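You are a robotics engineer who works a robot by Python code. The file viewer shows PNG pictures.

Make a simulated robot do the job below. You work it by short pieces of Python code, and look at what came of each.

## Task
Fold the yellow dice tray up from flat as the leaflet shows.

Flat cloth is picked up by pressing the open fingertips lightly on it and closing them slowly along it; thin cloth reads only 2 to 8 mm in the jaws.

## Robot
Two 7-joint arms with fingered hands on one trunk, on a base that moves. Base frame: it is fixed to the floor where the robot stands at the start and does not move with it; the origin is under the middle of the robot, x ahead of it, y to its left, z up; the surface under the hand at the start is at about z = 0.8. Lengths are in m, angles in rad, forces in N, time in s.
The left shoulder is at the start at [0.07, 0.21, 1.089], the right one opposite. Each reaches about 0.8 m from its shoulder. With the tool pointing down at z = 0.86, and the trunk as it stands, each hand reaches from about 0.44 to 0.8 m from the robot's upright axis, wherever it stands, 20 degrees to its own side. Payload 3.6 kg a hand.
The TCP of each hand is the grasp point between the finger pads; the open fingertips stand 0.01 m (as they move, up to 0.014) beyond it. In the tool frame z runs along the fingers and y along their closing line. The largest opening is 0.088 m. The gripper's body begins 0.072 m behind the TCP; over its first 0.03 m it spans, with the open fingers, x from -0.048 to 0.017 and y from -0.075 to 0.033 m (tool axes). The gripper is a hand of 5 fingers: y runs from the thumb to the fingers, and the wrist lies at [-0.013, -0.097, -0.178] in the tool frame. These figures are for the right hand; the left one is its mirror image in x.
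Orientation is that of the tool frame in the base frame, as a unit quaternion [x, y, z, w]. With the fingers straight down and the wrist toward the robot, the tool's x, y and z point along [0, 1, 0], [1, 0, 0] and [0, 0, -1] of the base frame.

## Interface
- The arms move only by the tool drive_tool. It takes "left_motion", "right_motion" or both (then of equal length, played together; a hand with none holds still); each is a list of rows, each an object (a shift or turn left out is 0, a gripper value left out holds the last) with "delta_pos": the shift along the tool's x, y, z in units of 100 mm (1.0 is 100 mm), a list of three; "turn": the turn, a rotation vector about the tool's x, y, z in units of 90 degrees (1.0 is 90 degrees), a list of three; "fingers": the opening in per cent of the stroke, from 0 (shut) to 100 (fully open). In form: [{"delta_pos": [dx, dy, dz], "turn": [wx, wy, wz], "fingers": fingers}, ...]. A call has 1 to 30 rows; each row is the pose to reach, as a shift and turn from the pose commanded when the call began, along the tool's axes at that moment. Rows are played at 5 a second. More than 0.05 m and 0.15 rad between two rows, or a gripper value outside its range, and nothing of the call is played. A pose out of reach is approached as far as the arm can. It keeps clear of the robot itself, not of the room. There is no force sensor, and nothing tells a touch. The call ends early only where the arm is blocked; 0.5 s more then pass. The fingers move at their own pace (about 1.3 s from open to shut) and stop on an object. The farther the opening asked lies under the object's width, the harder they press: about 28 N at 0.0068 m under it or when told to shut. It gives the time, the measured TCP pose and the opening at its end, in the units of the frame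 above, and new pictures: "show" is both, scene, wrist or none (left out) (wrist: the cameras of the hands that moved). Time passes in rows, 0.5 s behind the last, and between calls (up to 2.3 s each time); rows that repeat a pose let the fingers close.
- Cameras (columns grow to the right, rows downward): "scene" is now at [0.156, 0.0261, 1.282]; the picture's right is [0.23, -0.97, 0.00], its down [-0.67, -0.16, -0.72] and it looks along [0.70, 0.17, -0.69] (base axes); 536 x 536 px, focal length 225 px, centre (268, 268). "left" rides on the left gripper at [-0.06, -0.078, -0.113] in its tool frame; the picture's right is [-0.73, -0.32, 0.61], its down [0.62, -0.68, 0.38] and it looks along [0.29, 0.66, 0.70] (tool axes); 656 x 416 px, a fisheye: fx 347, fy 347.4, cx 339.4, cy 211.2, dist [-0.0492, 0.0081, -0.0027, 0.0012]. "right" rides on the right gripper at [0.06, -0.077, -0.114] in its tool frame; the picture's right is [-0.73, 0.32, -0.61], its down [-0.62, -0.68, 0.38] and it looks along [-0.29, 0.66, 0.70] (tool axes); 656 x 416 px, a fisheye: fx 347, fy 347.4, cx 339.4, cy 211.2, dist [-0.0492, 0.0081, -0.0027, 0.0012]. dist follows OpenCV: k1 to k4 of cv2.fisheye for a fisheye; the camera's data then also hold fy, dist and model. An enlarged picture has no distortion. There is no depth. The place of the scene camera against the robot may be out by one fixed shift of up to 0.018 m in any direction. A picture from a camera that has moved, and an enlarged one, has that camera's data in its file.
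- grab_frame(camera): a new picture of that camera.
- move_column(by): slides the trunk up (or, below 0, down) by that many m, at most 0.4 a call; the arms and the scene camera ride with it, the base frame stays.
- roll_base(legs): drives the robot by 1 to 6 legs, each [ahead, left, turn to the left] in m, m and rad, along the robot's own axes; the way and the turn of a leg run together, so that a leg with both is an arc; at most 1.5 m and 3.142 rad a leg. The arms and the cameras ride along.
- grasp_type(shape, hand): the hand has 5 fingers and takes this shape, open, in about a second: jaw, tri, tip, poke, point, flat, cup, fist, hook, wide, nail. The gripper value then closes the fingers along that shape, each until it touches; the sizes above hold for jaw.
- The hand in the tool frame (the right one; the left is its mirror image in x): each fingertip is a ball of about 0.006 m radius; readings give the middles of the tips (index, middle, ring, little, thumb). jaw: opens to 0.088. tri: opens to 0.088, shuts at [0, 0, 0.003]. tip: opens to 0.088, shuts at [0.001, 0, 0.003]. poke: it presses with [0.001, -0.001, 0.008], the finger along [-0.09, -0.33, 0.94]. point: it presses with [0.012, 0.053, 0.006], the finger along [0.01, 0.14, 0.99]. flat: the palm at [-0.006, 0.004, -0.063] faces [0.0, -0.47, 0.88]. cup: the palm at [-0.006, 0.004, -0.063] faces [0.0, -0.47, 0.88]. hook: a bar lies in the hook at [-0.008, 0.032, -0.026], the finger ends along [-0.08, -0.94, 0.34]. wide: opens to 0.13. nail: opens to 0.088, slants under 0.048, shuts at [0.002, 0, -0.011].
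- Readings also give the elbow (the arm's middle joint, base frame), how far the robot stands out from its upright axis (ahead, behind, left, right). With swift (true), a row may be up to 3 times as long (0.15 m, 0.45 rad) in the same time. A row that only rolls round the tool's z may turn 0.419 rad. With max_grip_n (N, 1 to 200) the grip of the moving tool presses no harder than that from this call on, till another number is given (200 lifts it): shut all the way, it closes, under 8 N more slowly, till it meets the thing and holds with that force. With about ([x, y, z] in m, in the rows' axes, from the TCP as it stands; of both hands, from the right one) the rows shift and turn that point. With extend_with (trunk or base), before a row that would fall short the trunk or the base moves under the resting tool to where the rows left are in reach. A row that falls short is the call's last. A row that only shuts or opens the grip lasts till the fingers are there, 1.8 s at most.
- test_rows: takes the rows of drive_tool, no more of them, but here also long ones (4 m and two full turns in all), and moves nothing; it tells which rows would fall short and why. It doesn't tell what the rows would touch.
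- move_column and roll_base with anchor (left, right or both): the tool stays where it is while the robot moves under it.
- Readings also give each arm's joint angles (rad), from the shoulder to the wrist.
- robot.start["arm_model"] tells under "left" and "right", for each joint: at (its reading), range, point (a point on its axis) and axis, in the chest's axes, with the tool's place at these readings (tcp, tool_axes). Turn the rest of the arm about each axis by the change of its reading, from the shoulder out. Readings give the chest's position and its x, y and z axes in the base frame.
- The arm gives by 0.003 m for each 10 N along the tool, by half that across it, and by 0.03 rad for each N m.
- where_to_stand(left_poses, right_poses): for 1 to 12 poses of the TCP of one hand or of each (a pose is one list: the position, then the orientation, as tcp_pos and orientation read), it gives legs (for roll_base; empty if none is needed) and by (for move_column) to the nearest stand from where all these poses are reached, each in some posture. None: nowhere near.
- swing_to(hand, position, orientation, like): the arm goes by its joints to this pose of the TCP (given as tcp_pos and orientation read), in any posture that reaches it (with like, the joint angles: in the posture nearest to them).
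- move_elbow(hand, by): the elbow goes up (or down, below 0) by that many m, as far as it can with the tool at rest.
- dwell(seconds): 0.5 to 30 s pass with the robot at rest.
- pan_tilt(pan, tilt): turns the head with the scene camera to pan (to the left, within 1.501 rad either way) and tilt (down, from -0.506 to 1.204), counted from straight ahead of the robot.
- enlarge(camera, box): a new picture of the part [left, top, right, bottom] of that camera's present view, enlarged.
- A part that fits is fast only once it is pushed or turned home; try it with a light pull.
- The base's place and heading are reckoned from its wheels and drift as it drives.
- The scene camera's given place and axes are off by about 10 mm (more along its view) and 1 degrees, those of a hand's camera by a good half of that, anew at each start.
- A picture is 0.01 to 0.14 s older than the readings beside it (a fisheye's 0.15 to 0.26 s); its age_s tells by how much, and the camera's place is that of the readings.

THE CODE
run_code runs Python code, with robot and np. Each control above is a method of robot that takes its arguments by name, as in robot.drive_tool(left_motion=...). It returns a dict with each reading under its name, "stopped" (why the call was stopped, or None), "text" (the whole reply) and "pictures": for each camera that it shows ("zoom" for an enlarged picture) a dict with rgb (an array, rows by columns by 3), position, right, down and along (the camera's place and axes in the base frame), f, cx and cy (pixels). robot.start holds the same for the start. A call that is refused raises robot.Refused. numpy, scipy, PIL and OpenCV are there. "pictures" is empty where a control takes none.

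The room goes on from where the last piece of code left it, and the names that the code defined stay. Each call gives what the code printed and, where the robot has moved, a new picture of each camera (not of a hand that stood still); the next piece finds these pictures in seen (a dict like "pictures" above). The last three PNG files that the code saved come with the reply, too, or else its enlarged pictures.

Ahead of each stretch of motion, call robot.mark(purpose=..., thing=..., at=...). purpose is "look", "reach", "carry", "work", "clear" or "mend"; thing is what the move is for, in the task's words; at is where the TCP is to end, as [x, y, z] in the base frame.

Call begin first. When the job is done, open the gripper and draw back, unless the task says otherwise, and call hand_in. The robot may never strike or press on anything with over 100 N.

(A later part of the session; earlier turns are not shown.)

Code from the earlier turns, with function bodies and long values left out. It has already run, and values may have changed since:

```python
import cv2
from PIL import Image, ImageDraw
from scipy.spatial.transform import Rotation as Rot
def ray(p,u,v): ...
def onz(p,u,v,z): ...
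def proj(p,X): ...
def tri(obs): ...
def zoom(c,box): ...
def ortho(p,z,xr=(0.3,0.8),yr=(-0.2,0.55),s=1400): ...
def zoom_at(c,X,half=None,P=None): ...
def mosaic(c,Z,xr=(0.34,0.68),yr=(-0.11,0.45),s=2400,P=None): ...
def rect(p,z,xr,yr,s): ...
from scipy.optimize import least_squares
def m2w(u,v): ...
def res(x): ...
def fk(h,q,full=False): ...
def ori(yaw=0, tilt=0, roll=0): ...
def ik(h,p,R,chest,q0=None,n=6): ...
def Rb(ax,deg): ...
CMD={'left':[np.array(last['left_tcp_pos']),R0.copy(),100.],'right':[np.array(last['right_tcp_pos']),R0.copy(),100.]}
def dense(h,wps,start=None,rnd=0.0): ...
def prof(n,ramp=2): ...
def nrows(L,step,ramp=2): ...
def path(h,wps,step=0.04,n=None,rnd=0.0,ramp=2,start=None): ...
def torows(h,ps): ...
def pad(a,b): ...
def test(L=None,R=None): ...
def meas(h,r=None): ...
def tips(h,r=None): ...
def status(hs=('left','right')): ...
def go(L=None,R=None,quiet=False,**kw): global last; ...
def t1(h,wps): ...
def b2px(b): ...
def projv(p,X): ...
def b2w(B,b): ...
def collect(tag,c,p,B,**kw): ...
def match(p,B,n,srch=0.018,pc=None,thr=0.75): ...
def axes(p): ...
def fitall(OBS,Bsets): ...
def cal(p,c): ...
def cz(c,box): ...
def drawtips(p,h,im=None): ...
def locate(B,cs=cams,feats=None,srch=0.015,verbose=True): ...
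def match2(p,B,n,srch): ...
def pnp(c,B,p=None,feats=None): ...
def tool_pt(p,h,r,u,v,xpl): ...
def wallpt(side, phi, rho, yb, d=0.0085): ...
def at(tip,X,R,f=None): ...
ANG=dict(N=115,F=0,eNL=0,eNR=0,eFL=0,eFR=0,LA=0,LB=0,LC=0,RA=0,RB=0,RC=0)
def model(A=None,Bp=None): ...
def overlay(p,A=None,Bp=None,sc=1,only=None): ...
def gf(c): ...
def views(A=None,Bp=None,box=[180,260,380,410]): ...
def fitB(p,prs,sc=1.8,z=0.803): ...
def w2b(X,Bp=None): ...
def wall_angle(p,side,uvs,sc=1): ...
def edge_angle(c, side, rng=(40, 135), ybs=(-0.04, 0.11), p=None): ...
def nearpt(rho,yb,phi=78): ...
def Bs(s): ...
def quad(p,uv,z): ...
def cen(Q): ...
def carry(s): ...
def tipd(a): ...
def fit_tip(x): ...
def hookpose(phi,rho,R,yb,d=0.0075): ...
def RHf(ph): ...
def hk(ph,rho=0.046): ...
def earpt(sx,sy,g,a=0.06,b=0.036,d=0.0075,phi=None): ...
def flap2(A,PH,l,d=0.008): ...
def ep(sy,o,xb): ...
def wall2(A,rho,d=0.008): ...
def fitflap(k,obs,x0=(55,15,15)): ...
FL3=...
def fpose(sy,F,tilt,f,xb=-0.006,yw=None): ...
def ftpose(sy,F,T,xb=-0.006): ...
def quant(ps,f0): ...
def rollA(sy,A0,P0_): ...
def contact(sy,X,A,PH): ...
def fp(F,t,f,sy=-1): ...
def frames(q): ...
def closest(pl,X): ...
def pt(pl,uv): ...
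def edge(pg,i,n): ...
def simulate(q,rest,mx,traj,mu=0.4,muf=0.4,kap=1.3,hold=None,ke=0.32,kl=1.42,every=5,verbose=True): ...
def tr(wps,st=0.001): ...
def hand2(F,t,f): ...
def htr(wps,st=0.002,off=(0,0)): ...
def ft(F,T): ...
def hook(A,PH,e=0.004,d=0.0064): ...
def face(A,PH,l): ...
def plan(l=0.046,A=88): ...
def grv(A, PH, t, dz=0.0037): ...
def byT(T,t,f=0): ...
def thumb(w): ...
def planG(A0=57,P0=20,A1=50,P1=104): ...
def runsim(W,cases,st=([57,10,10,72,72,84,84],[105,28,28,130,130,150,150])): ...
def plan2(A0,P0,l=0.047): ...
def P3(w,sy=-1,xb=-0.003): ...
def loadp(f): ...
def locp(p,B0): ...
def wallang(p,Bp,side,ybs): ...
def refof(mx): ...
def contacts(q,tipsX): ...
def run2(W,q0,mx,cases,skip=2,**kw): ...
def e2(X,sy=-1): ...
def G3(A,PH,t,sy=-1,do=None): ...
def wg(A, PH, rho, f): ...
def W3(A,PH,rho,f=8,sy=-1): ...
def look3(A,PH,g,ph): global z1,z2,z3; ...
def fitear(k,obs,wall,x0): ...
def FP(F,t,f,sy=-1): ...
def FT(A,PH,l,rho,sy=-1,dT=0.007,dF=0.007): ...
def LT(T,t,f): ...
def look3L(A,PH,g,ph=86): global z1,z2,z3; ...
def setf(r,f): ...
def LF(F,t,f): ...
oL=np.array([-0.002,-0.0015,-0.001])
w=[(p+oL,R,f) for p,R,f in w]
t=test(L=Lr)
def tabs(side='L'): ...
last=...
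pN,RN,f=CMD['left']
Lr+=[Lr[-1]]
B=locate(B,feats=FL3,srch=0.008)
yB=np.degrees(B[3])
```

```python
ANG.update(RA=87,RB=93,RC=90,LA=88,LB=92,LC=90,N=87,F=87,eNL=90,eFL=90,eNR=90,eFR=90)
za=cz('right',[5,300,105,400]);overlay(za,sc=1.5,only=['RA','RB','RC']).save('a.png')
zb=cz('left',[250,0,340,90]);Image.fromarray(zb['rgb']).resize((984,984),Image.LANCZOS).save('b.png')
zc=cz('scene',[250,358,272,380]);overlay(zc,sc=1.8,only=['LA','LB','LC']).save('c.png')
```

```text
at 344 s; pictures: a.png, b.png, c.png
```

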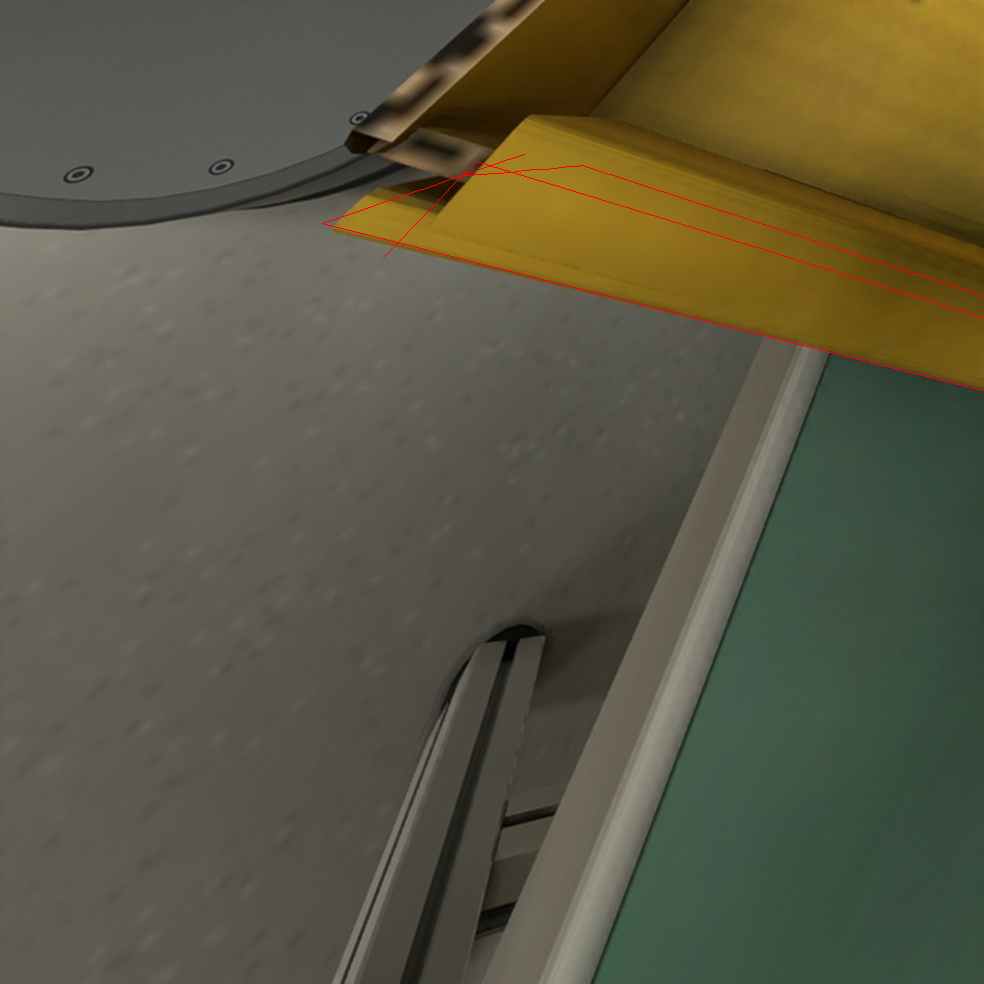

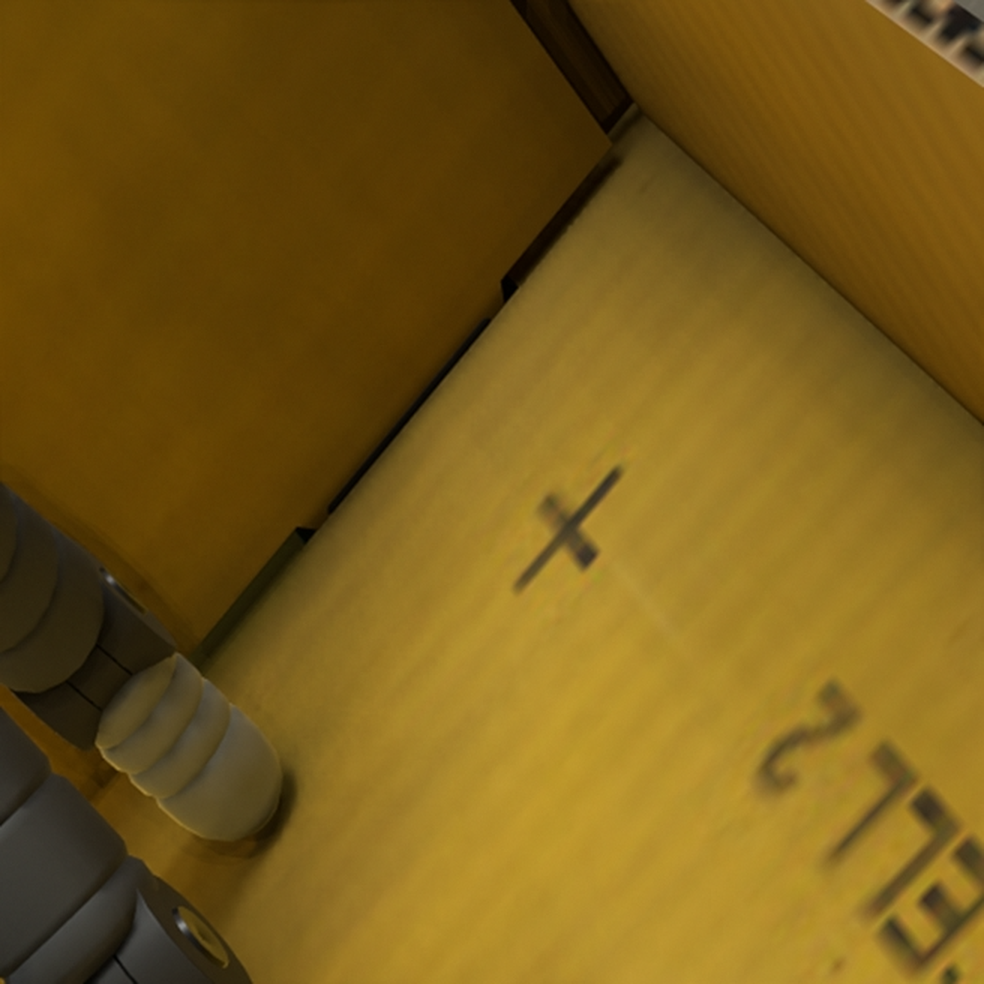

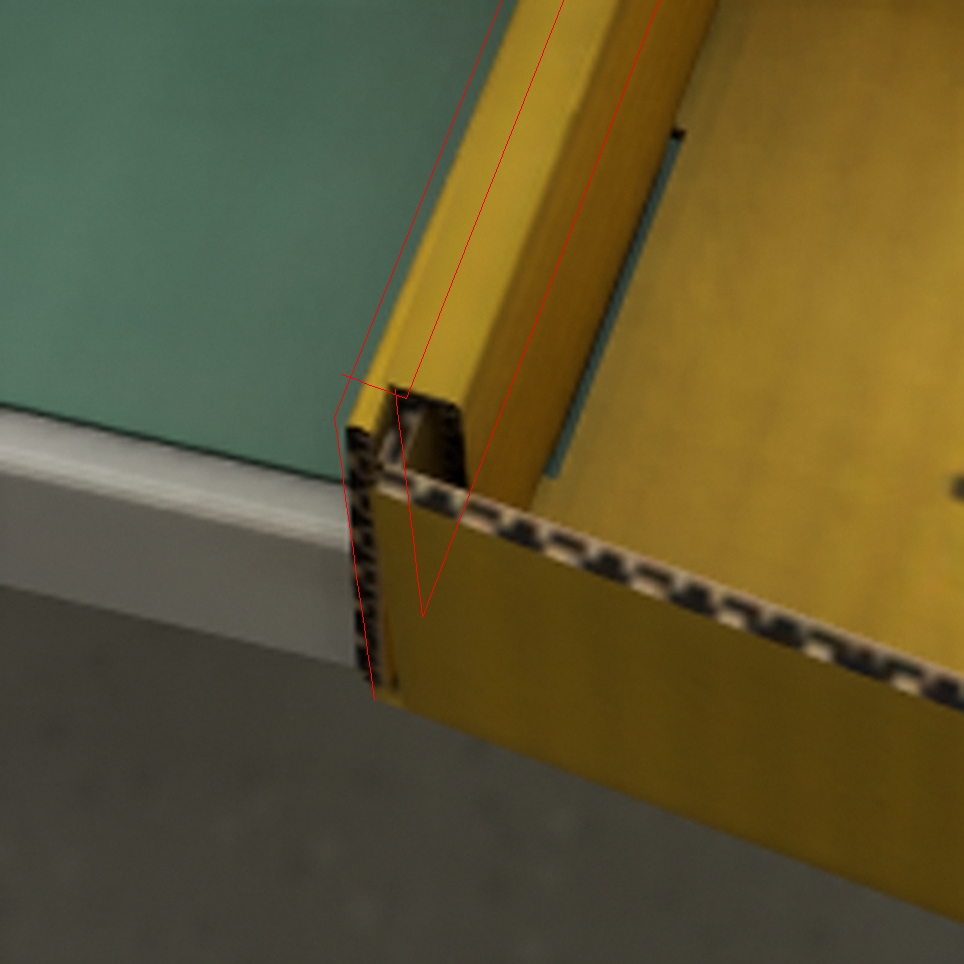

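```python
Bt=np.array([0.505,0.055,0.803,0.0]);dy=Bt[3]-B[3];Rz=Rot.from_euler('z',dy).as_matrix()
pn=pN+[0,0,0.0015];pt_=b2w(Bt,w2b(pn));Rt=Rz@RN
L1=path('left',[(pn,RN,0)],n=4);L1+=[L1[-1]]*2
L2=path('left',[(pt_,Rt,0)],n=8,start=L1[-1]);Lr=[[a,b,0.0] for a,b,c in L1+L2]
pR,RR,_=CMD['right']
Rr=path('right',[(pR+[0,0.003,0.095],RR,100),(np.array([0.435,-0.06,0.945]),ori(78,6),100),(np.array([0.43,-0.17,0.97]),ori(62,10),100)],n=14,rnd=0.03)
for a,b in zip(Lr,Rr): print(a[0].round(3),b[0].round(3))
t=test(L=Lr,R=Rr)
if 'short' not in t['text']:
    robot.mark(purpose='carry',thing='yellow dice tray: slide it fully onto the table, the right hand drawing back',at=list(map(float,Lr[-1][0])))
    go(L=Lr,R=Rr)
    B=locate(Bt,feats=FL3,srch=0.02);yB=np.degrees(B[3])
    overlay(cz('scene',[230,280,400,420]),sc=1.8,only=['base','N','F','RA','LA']).save('a.png')
```

```text
[0.455 0.178 0.816] [0.436 0.008 0.811]
[0.455 0.178 0.82 ] [0.436 0.009 0.827]
[0.455 0.178 0.824] [0.436 0.009 0.851]
[0.455 0.178 0.826] [0.435 0.007 0.874]
[0.455 0.178 0.826] [ 0.435 -0.001  0.895]
[0.455 0.178 0.826] [ 0.435 -0.014  0.911]
[0.457 0.178 0.826] [ 0.435 -0.033  0.926]
[0.462 0.178 0.826] [ 0.435 -0.054  0.937]
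[0.47  0.179 0.826] [ 0.434 -0.076  0.946]
[0.477 0.179 0.826] [ 0.433 -0.099  0.953]
[0.485 0.179 0.826] [ 0.432 -0.122  0.959]
[0.493 0.18  0.826] [ 0.431 -0.146  0.965]
[0.498 0.18  0.826] [ 0.43  -0.162  0.968]
[0.5   0.18  0.826] [ 0.43 -0.17  0.97]
every row is in reach
left fingertips at the last pose, as now bent (base frame): [[0.499, 0.172, 0.826], [0.51, 0.17, 0.827], [0.524, 0.17, 0.828], [0.537, 0.168, 0.837], [0.502, 0.187, 0.827]]
right fingertips at the last pose, as now bent (base frame): [[0.448, -0.124, 0.976], [0.461, -0.13, 0.974], [0.473, -0.137, 0.978], [0.481, -0.148, 0.993], [0.407, -0.21, 0.96]]
left pos [0.5014 0.1802 0.8271] err mm [1.  0.3 0.7] rot deg [-0.2  0.5 -0. ] w 0.0111 q [1.353, 0.613, -2.007, 1.375, -0.897, 0.635, 1.848]
   tips tool [-0.0022, 0.0121, 0.0026] [0.0078, 0.0107, 0.0012] [-0.0011, -0.0033, 0.0] world idx [0.4991 0.1681 0.8244] th [0.5003 0.1835 0.8271]
right pos [ 0.4278 -0.1696  0.9683] err mm [-2.2  0.4 -1.7] rot deg [-0.1  0.   0. ] w 0.0864 q [0.82, 1.401, -1.126, 2.063, 1.834, -0.658, -0.717]
   tips tool [0.0048, 0.0487, 0.0011] [-0.0093, 0.0499, 0.0044] [-0.0001, -0.0495, 0.0014] world idx [ 0.4462 -0.1248  0.9756] th [ 0.4051 -0.2125  0.9584]
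Traceback (most recent call last):
  File "code126", line 12, in <module>
    B=locate(Bt,feats=FL3,srch=0.02);yB=np.degrees(B[3])
  File "code21", line 13, in locate
    s=least_squares(lambda x:((b2w([x[0],x[1],0,x[2]],src)[:,:2]-dst)/0.001).ravel(),[B[0],B[1],B[3]],loss='cauchy')
  File "code21", line 13, in <lambda>
    s=least_squares(lambda x:((b2w([x[0],x[1],0,x[2]],src)[:,:2]-dst)/0.001).ravel(),[B[0],B[1],B[3]],loss='cauchy')
                               ~~~^^^^^^^^^^^^^^^^^^^^^^^^
  File "code16", line 19, in b2w
    return np.stack([B[0]+c*b[...,0]-s*b[...,1],B[1]+s*b[...,0]+c*b[...,1],B[2]+(b[...,2] if b.shape[-1]>2 else 0*b[...,0])],-1)
                            ~^^^^^^^
IndexError: index 0 is out of bounds for axis 0 with size 0
at 349 s; pictures: scene, right, left
```

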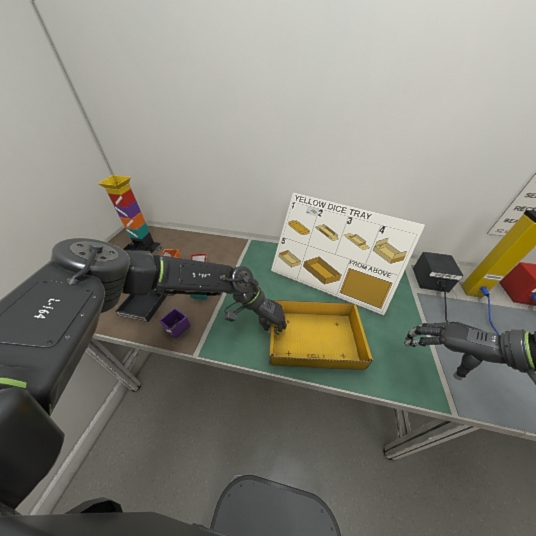

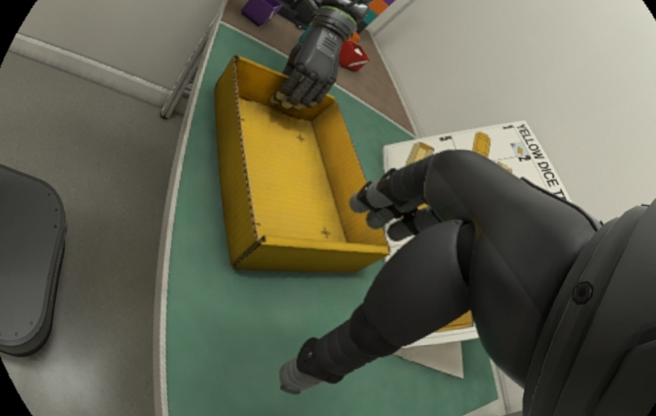

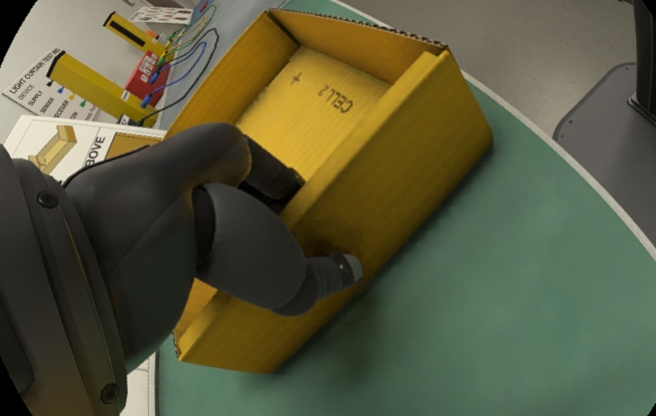

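```python
best=None
for yw in (10,12,14):
    a=np.radians(yw);Bg=np.array([0.5005+0.1245*np.sin(a),0.179-0.1245*np.cos(a),0.803,a])
    try:
        best=locate(Bg,feats=FL3,srch=0.012);break
    except Exception as e: print(yw,'no match')
B=best;yB=np.degrees(B[3])
cs=b2w(B,np.array([[sx*0.092,sy*0.132,0] for sx in (-1,1) for sy in (-1,1)]));print(cs.round(3),'gap to leaflet',[round(0.6507+(c[1]+0.1693)*0.307-c[0],3) for c in cs])
overlay(cz('scene',[240,260,410,400]),sc=1.8,only=['base','N','F','RA','LA']).save('a.png')
a=np.array(Image.open('pics/418_scene.png').convert('RGB')).astype('f4');b=gf('scene')['rgb'].astype('f4')
for nm,(x0,y0,x1,y1) in dict(leaflet=(300,200,410,280),purple=(158,305,194,340),box=(410,250,465,295)).items():
    print(nm,np.round(cv2.phaseCorrelate(a[y0:y1,x0:x1].mean(2),b[y0:y1,x0:x1].mean(2))[0],2))
```

```text
B [0.5198 0.0553 0.1341] deg 7.68 inl 1 of 3 [('l:cNR', 0.2), ('r:cFL', 2.4), ('r:cFR', 3.5)]
[[ 0.446 -0.088  0.803]
 [ 0.411  0.174  0.803]
 [ 0.629 -0.063  0.803]
 [ 0.593  0.198  0.803]] gap to leaflet [np.float64(0.229), np.float64(0.345), np.float64(0.055), np.float64(0.17)]
leaflet [ 0.12 -0.35]
purple [-0.21 -0.34]
box [0.46 0.17]
at 349 s; pictures: a.png
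```

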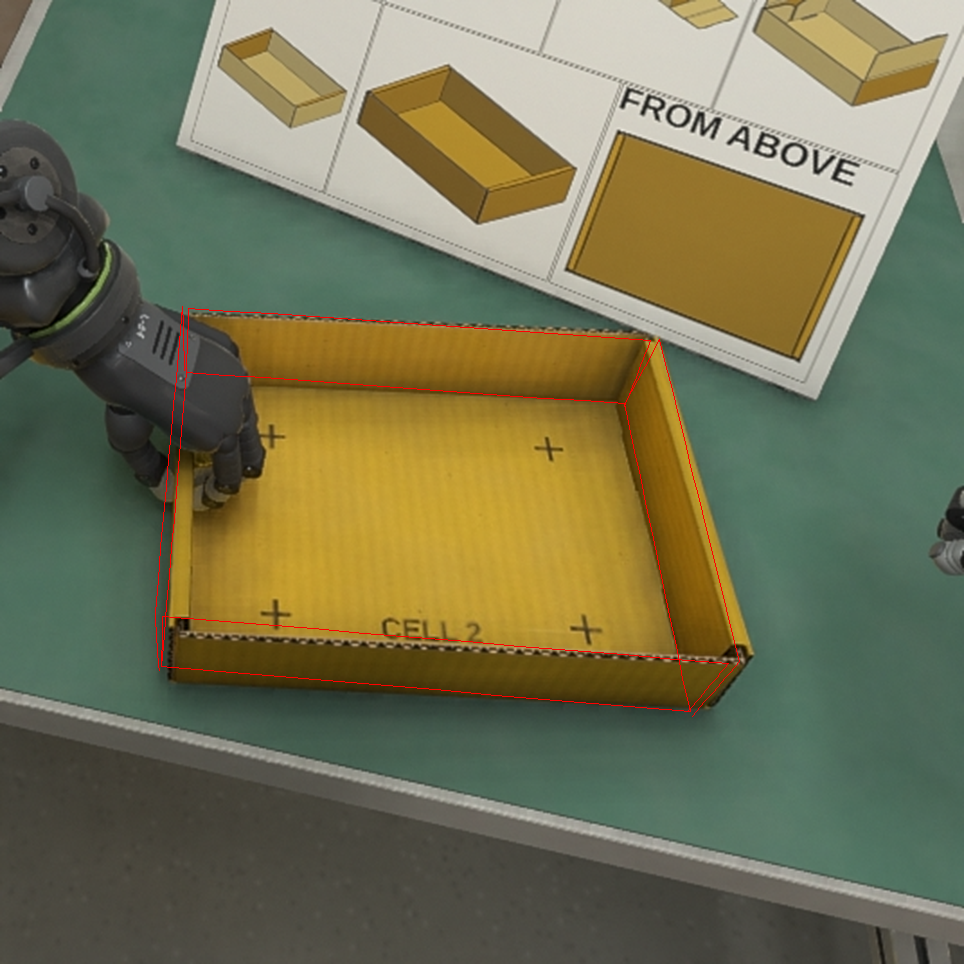

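```python
ps=cz('scene',[240,260,410,400]);pr=gf('right');pl_=gf('left')
s2=lambda uv:(np.array(uv)+.5)/1.8-.5
O=[(ps,s2((272,436)),(0.0516,0.0768,0)),(ps,s2((549,449)),(0.0516,-0.0768,0)),(ps,s2((275,614)),(-0.0516,0.0768,0)),(ps,s2((586,629)),(-0.0516,-0.0768,0)),
   (pr,(301,138),(0.0516,0.0768,0)),(pr,(326,233),(0.0516,-0.0768,0)),(pl_,(297,78),(-0.0516,-0.0768,0))]
def f6(x):
    R=Rot.from_euler('xyz',x[3:]).as_matrix();return np.concatenate([proj(p,x[:3]+R@np.array(b))-np.array(uv) for p,uv,b in O])
s=least_squares(f6,[0.52,0.055,0.803,0,0,0.15]);print(s.x[:3].round(4),np.degrees(s.x[3:]).round(1),s.fun.round(1))
R6=Rot.from_euler('xyz',s.x[3:]).as_matrix();print([(s.x[:3]+R6@np.array([sx*0.088,sy*0.129,-0.003])).round(4) for sx in (-1,1) for sy in (-1,1)])
Image.fromarray(cz('right',[200,190,400,300])['rgb']).save('b.png')
```

```text
[0.5188 0.0513 0.8034] [ 0.9 -1.8  9.7] [ 0.2 -1.5  0.6 -0.5  0.1  0.4 -0.8  1.7 -1.5  0.  -1.6 -0.4 -2.5  0.7]
[array([ 0.4541, -0.0906,  0.7955]), array([0.4103, 0.1636, 0.7996]), array([ 0.6275, -0.0609,  0.8011]), array([0.5837, 0.1934, 0.8052])]
at 349 s; pictures: b.png
```

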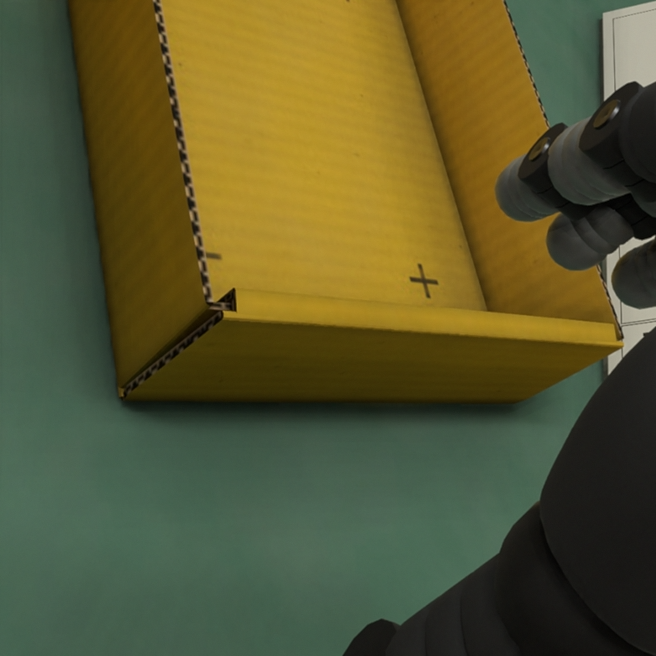

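```python
p,R,f=CMD['left'];p0=p+[0,0,-0.002]
Lr=[[p0,R,0.0],[p0,R,16.0],[p0,R,32.0],[p0+[0,0,0.002],R,46.0]]
L2=path('left',[(p0+[0,0,0.085],R,52),(np.array([0.475,0.225,0.955]),ori(-80,5),90),(np.array([0.44,0.28,0.985]),ori(-66,10),100)],n=11,rnd=0.03,start=Lr[-1])
Lr+=quant(L2,46.0);Lr[-1][2]=100.0
for a in Lr: print(a[0].round(3),round(a[2]))
t=test(L=Lr)
if 'short' not in t['text']:
    robot.mark(purpose='clear',thing='yellow dice tray',at=list(map(float,Lr[-1][0])))
    go(L=Lr)
    B=locate(np.array([0.519,0.051,0.803,np.radians(9.7)]),feats=FL3,srch=0.012);yB=np.degrees(B[3])
    Image.fromarray(cz('scene',[255,275,385,385])['rgb']).resize((1072,907),Image.LANCZOS).save('a.png')
```

```text
[0.5   0.18  0.824] 0
[0.5   0.18  0.824] 16
[0.5   0.18  0.824] 32
[0.5   0.18  0.826] 46
[0.5   0.18  0.835] 46
[0.5   0.18  0.853] 46
[0.5   0.182 0.878] 46
[0.497 0.187 0.902] 52
[0.491 0.197 0.923] 64
[0.482 0.212 0.94 ] 79
[0.472 0.229 0.954] 91
[0.462 0.246 0.966] 91
[0.451 0.263 0.976] 97
[0.444 0.274 0.982] 97
[0.44  0.28  0.985] 100
every row is in reach
left fingertips at the last pose, as now bent (base frame): [[0.445, 0.269, 0.985], [0.453, 0.274, 0.987], [0.466, 0.282, 0.988], [0.478, 0.286, 0.998], [0.439, 0.284, 0.985]]
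left pos [0.4409 0.2821 0.9862] err mm [0.9 2.1 1.2] rot deg [-0.2 -0.1  0. ] w 0.0797 q [1.789, 1.29, -2.14, 2.035, -1.068, 0.522, 2.311]
   tips tool [-0.0044, 0.0497, 0.0022] [0.0105, 0.0501, 0.0024] [-0.0004, -0.0501, 0.0014] world idx [0.4569 0.2353 0.9928] th [0.4206 0.3268 0.9759]
B [0.5163 0.0534 0.1474] deg 8.45 inl 6 of 6 [('s:cFL', 0.2), ('s:cFR', 1.6), ('l:cFR', 1.3), ('l:cNR', 0.6), ('r:cFL', 0.2), ('r:cFR', 1.2)]
at 354 s; pictures: scene, left, a.png
```

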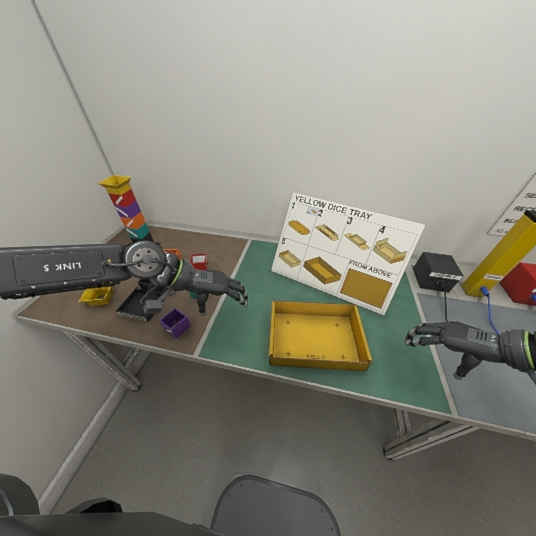

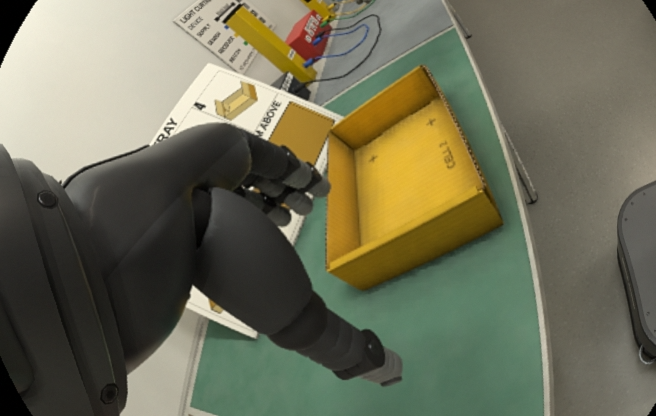

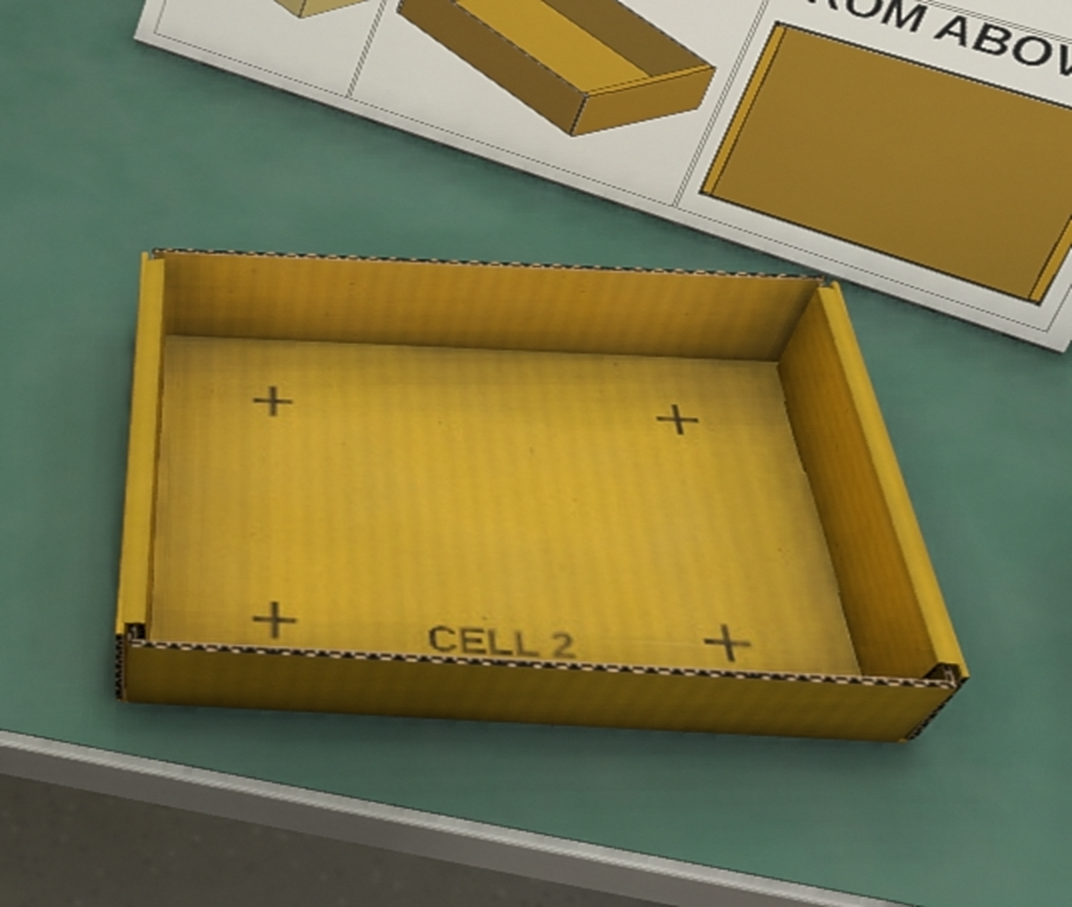

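```python
last=robot.dwell(seconds=4)
def crop(c,bs,m=12):
    p=gf(c);uv=np.array([proj(p,b2w(B,b)) for b in bs]);lo=uv.min(0)-m;hi=uv.max(0)+m;cx=(lo+hi)/2;h=(hi-lo).max()/2
    return Image.fromarray(cz(c,[int(cx[0]-h),int(cx[1]-h),int(cx[0]+h),int(cx[1]+h)])['rgb'])
a=crop('left',[[-0.085,-0.12,0],[0.085,-0.12,0]]);b=crop('right',[[-0.07,0.12,0],[0.085,0.12,0]])
a.resize((984,984),Image.LANCZOS).save('a.png');b.resize((984,984),Image.LANCZOS).save('b.png')
ANG.update(N=87,F=87,RA=87,RB=93,RC=90,LA=88,LB=92,LC=90)
overlay(cz('scene',[255,275,385,385]),sc=2,only=['N','F','RA','LA']).save('c.png')
ps=gf('scene');print('walls',wallang(ps,B,1,(-0.1,0.1)))
```

```text
walls 84.75
at 362 s; pictures: scene, a.png, b.png, c.png
```

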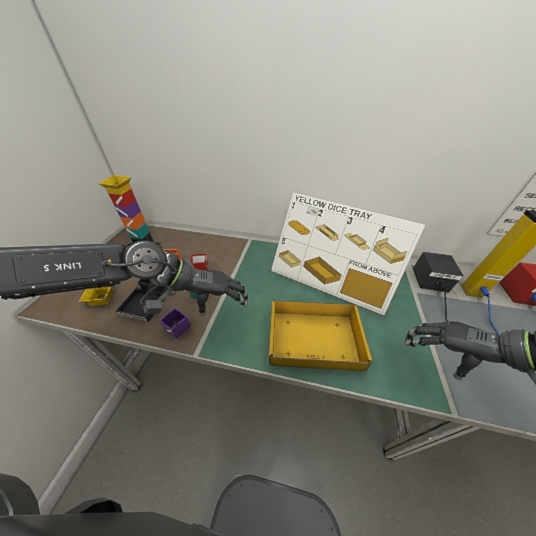

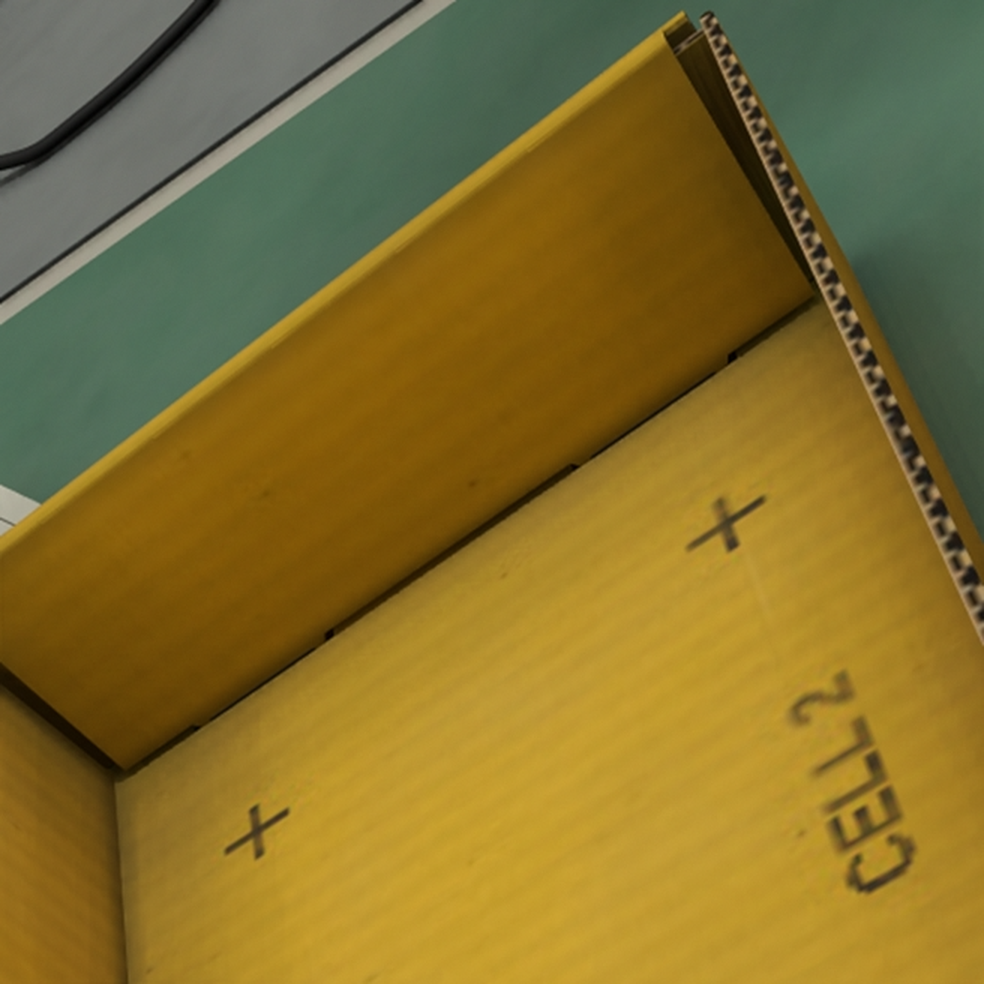

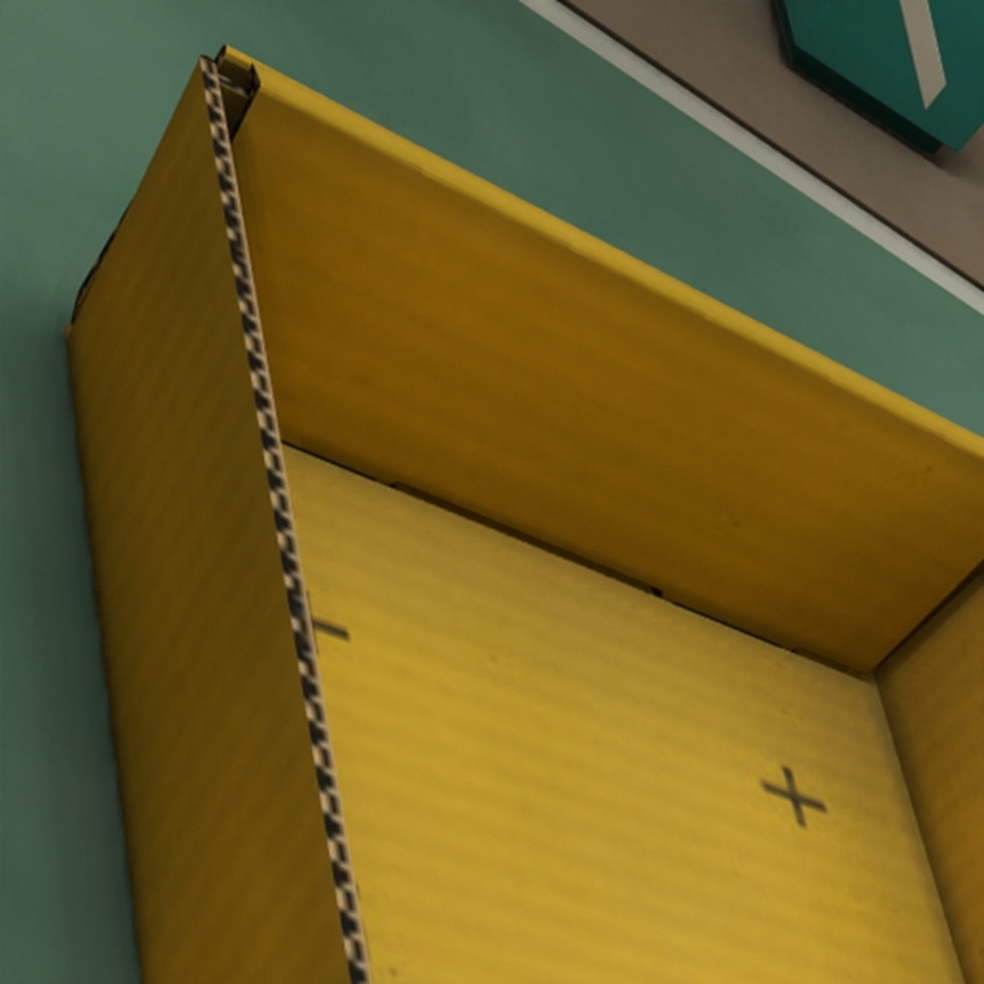

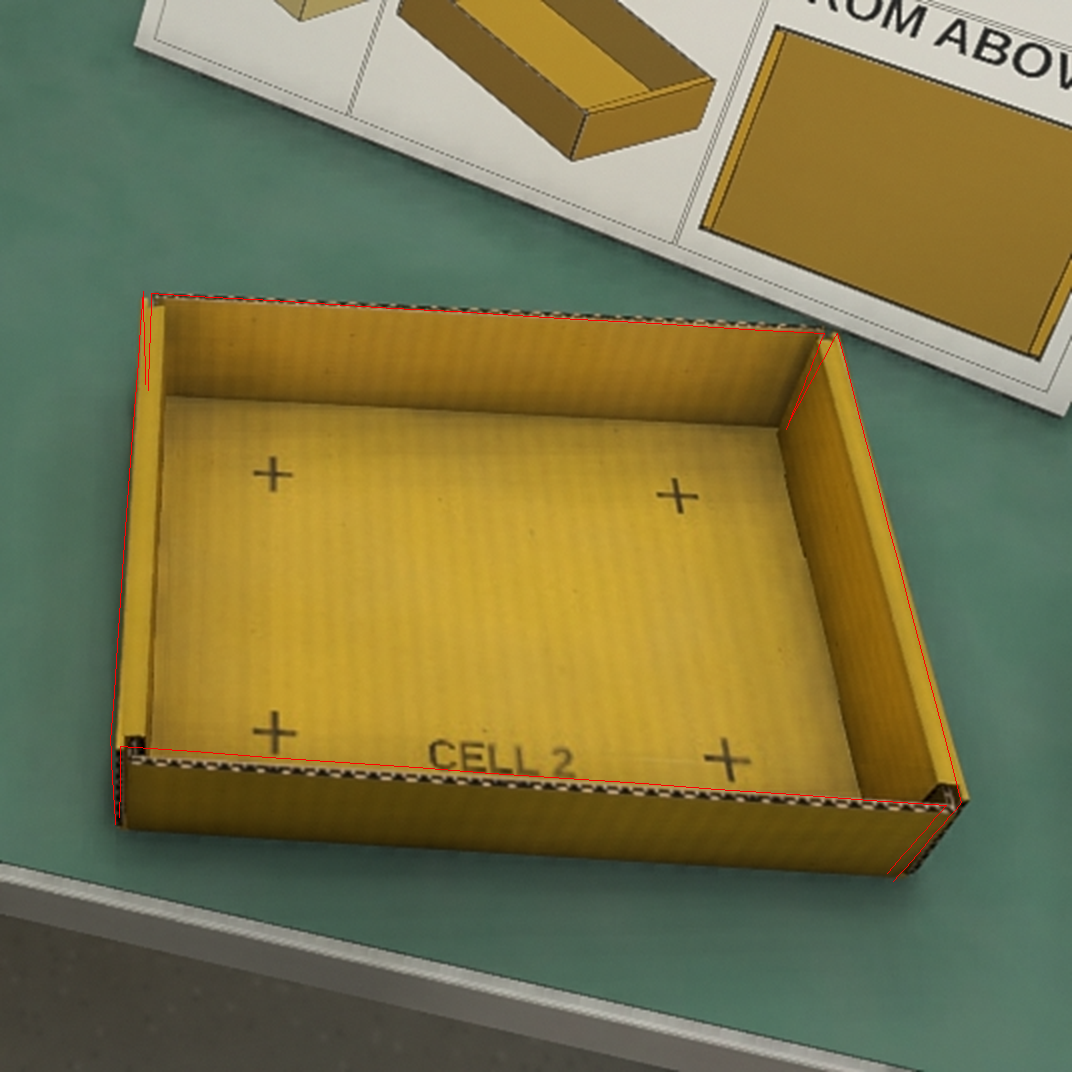

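Request:
hand_in()

```text
Handed in.
```

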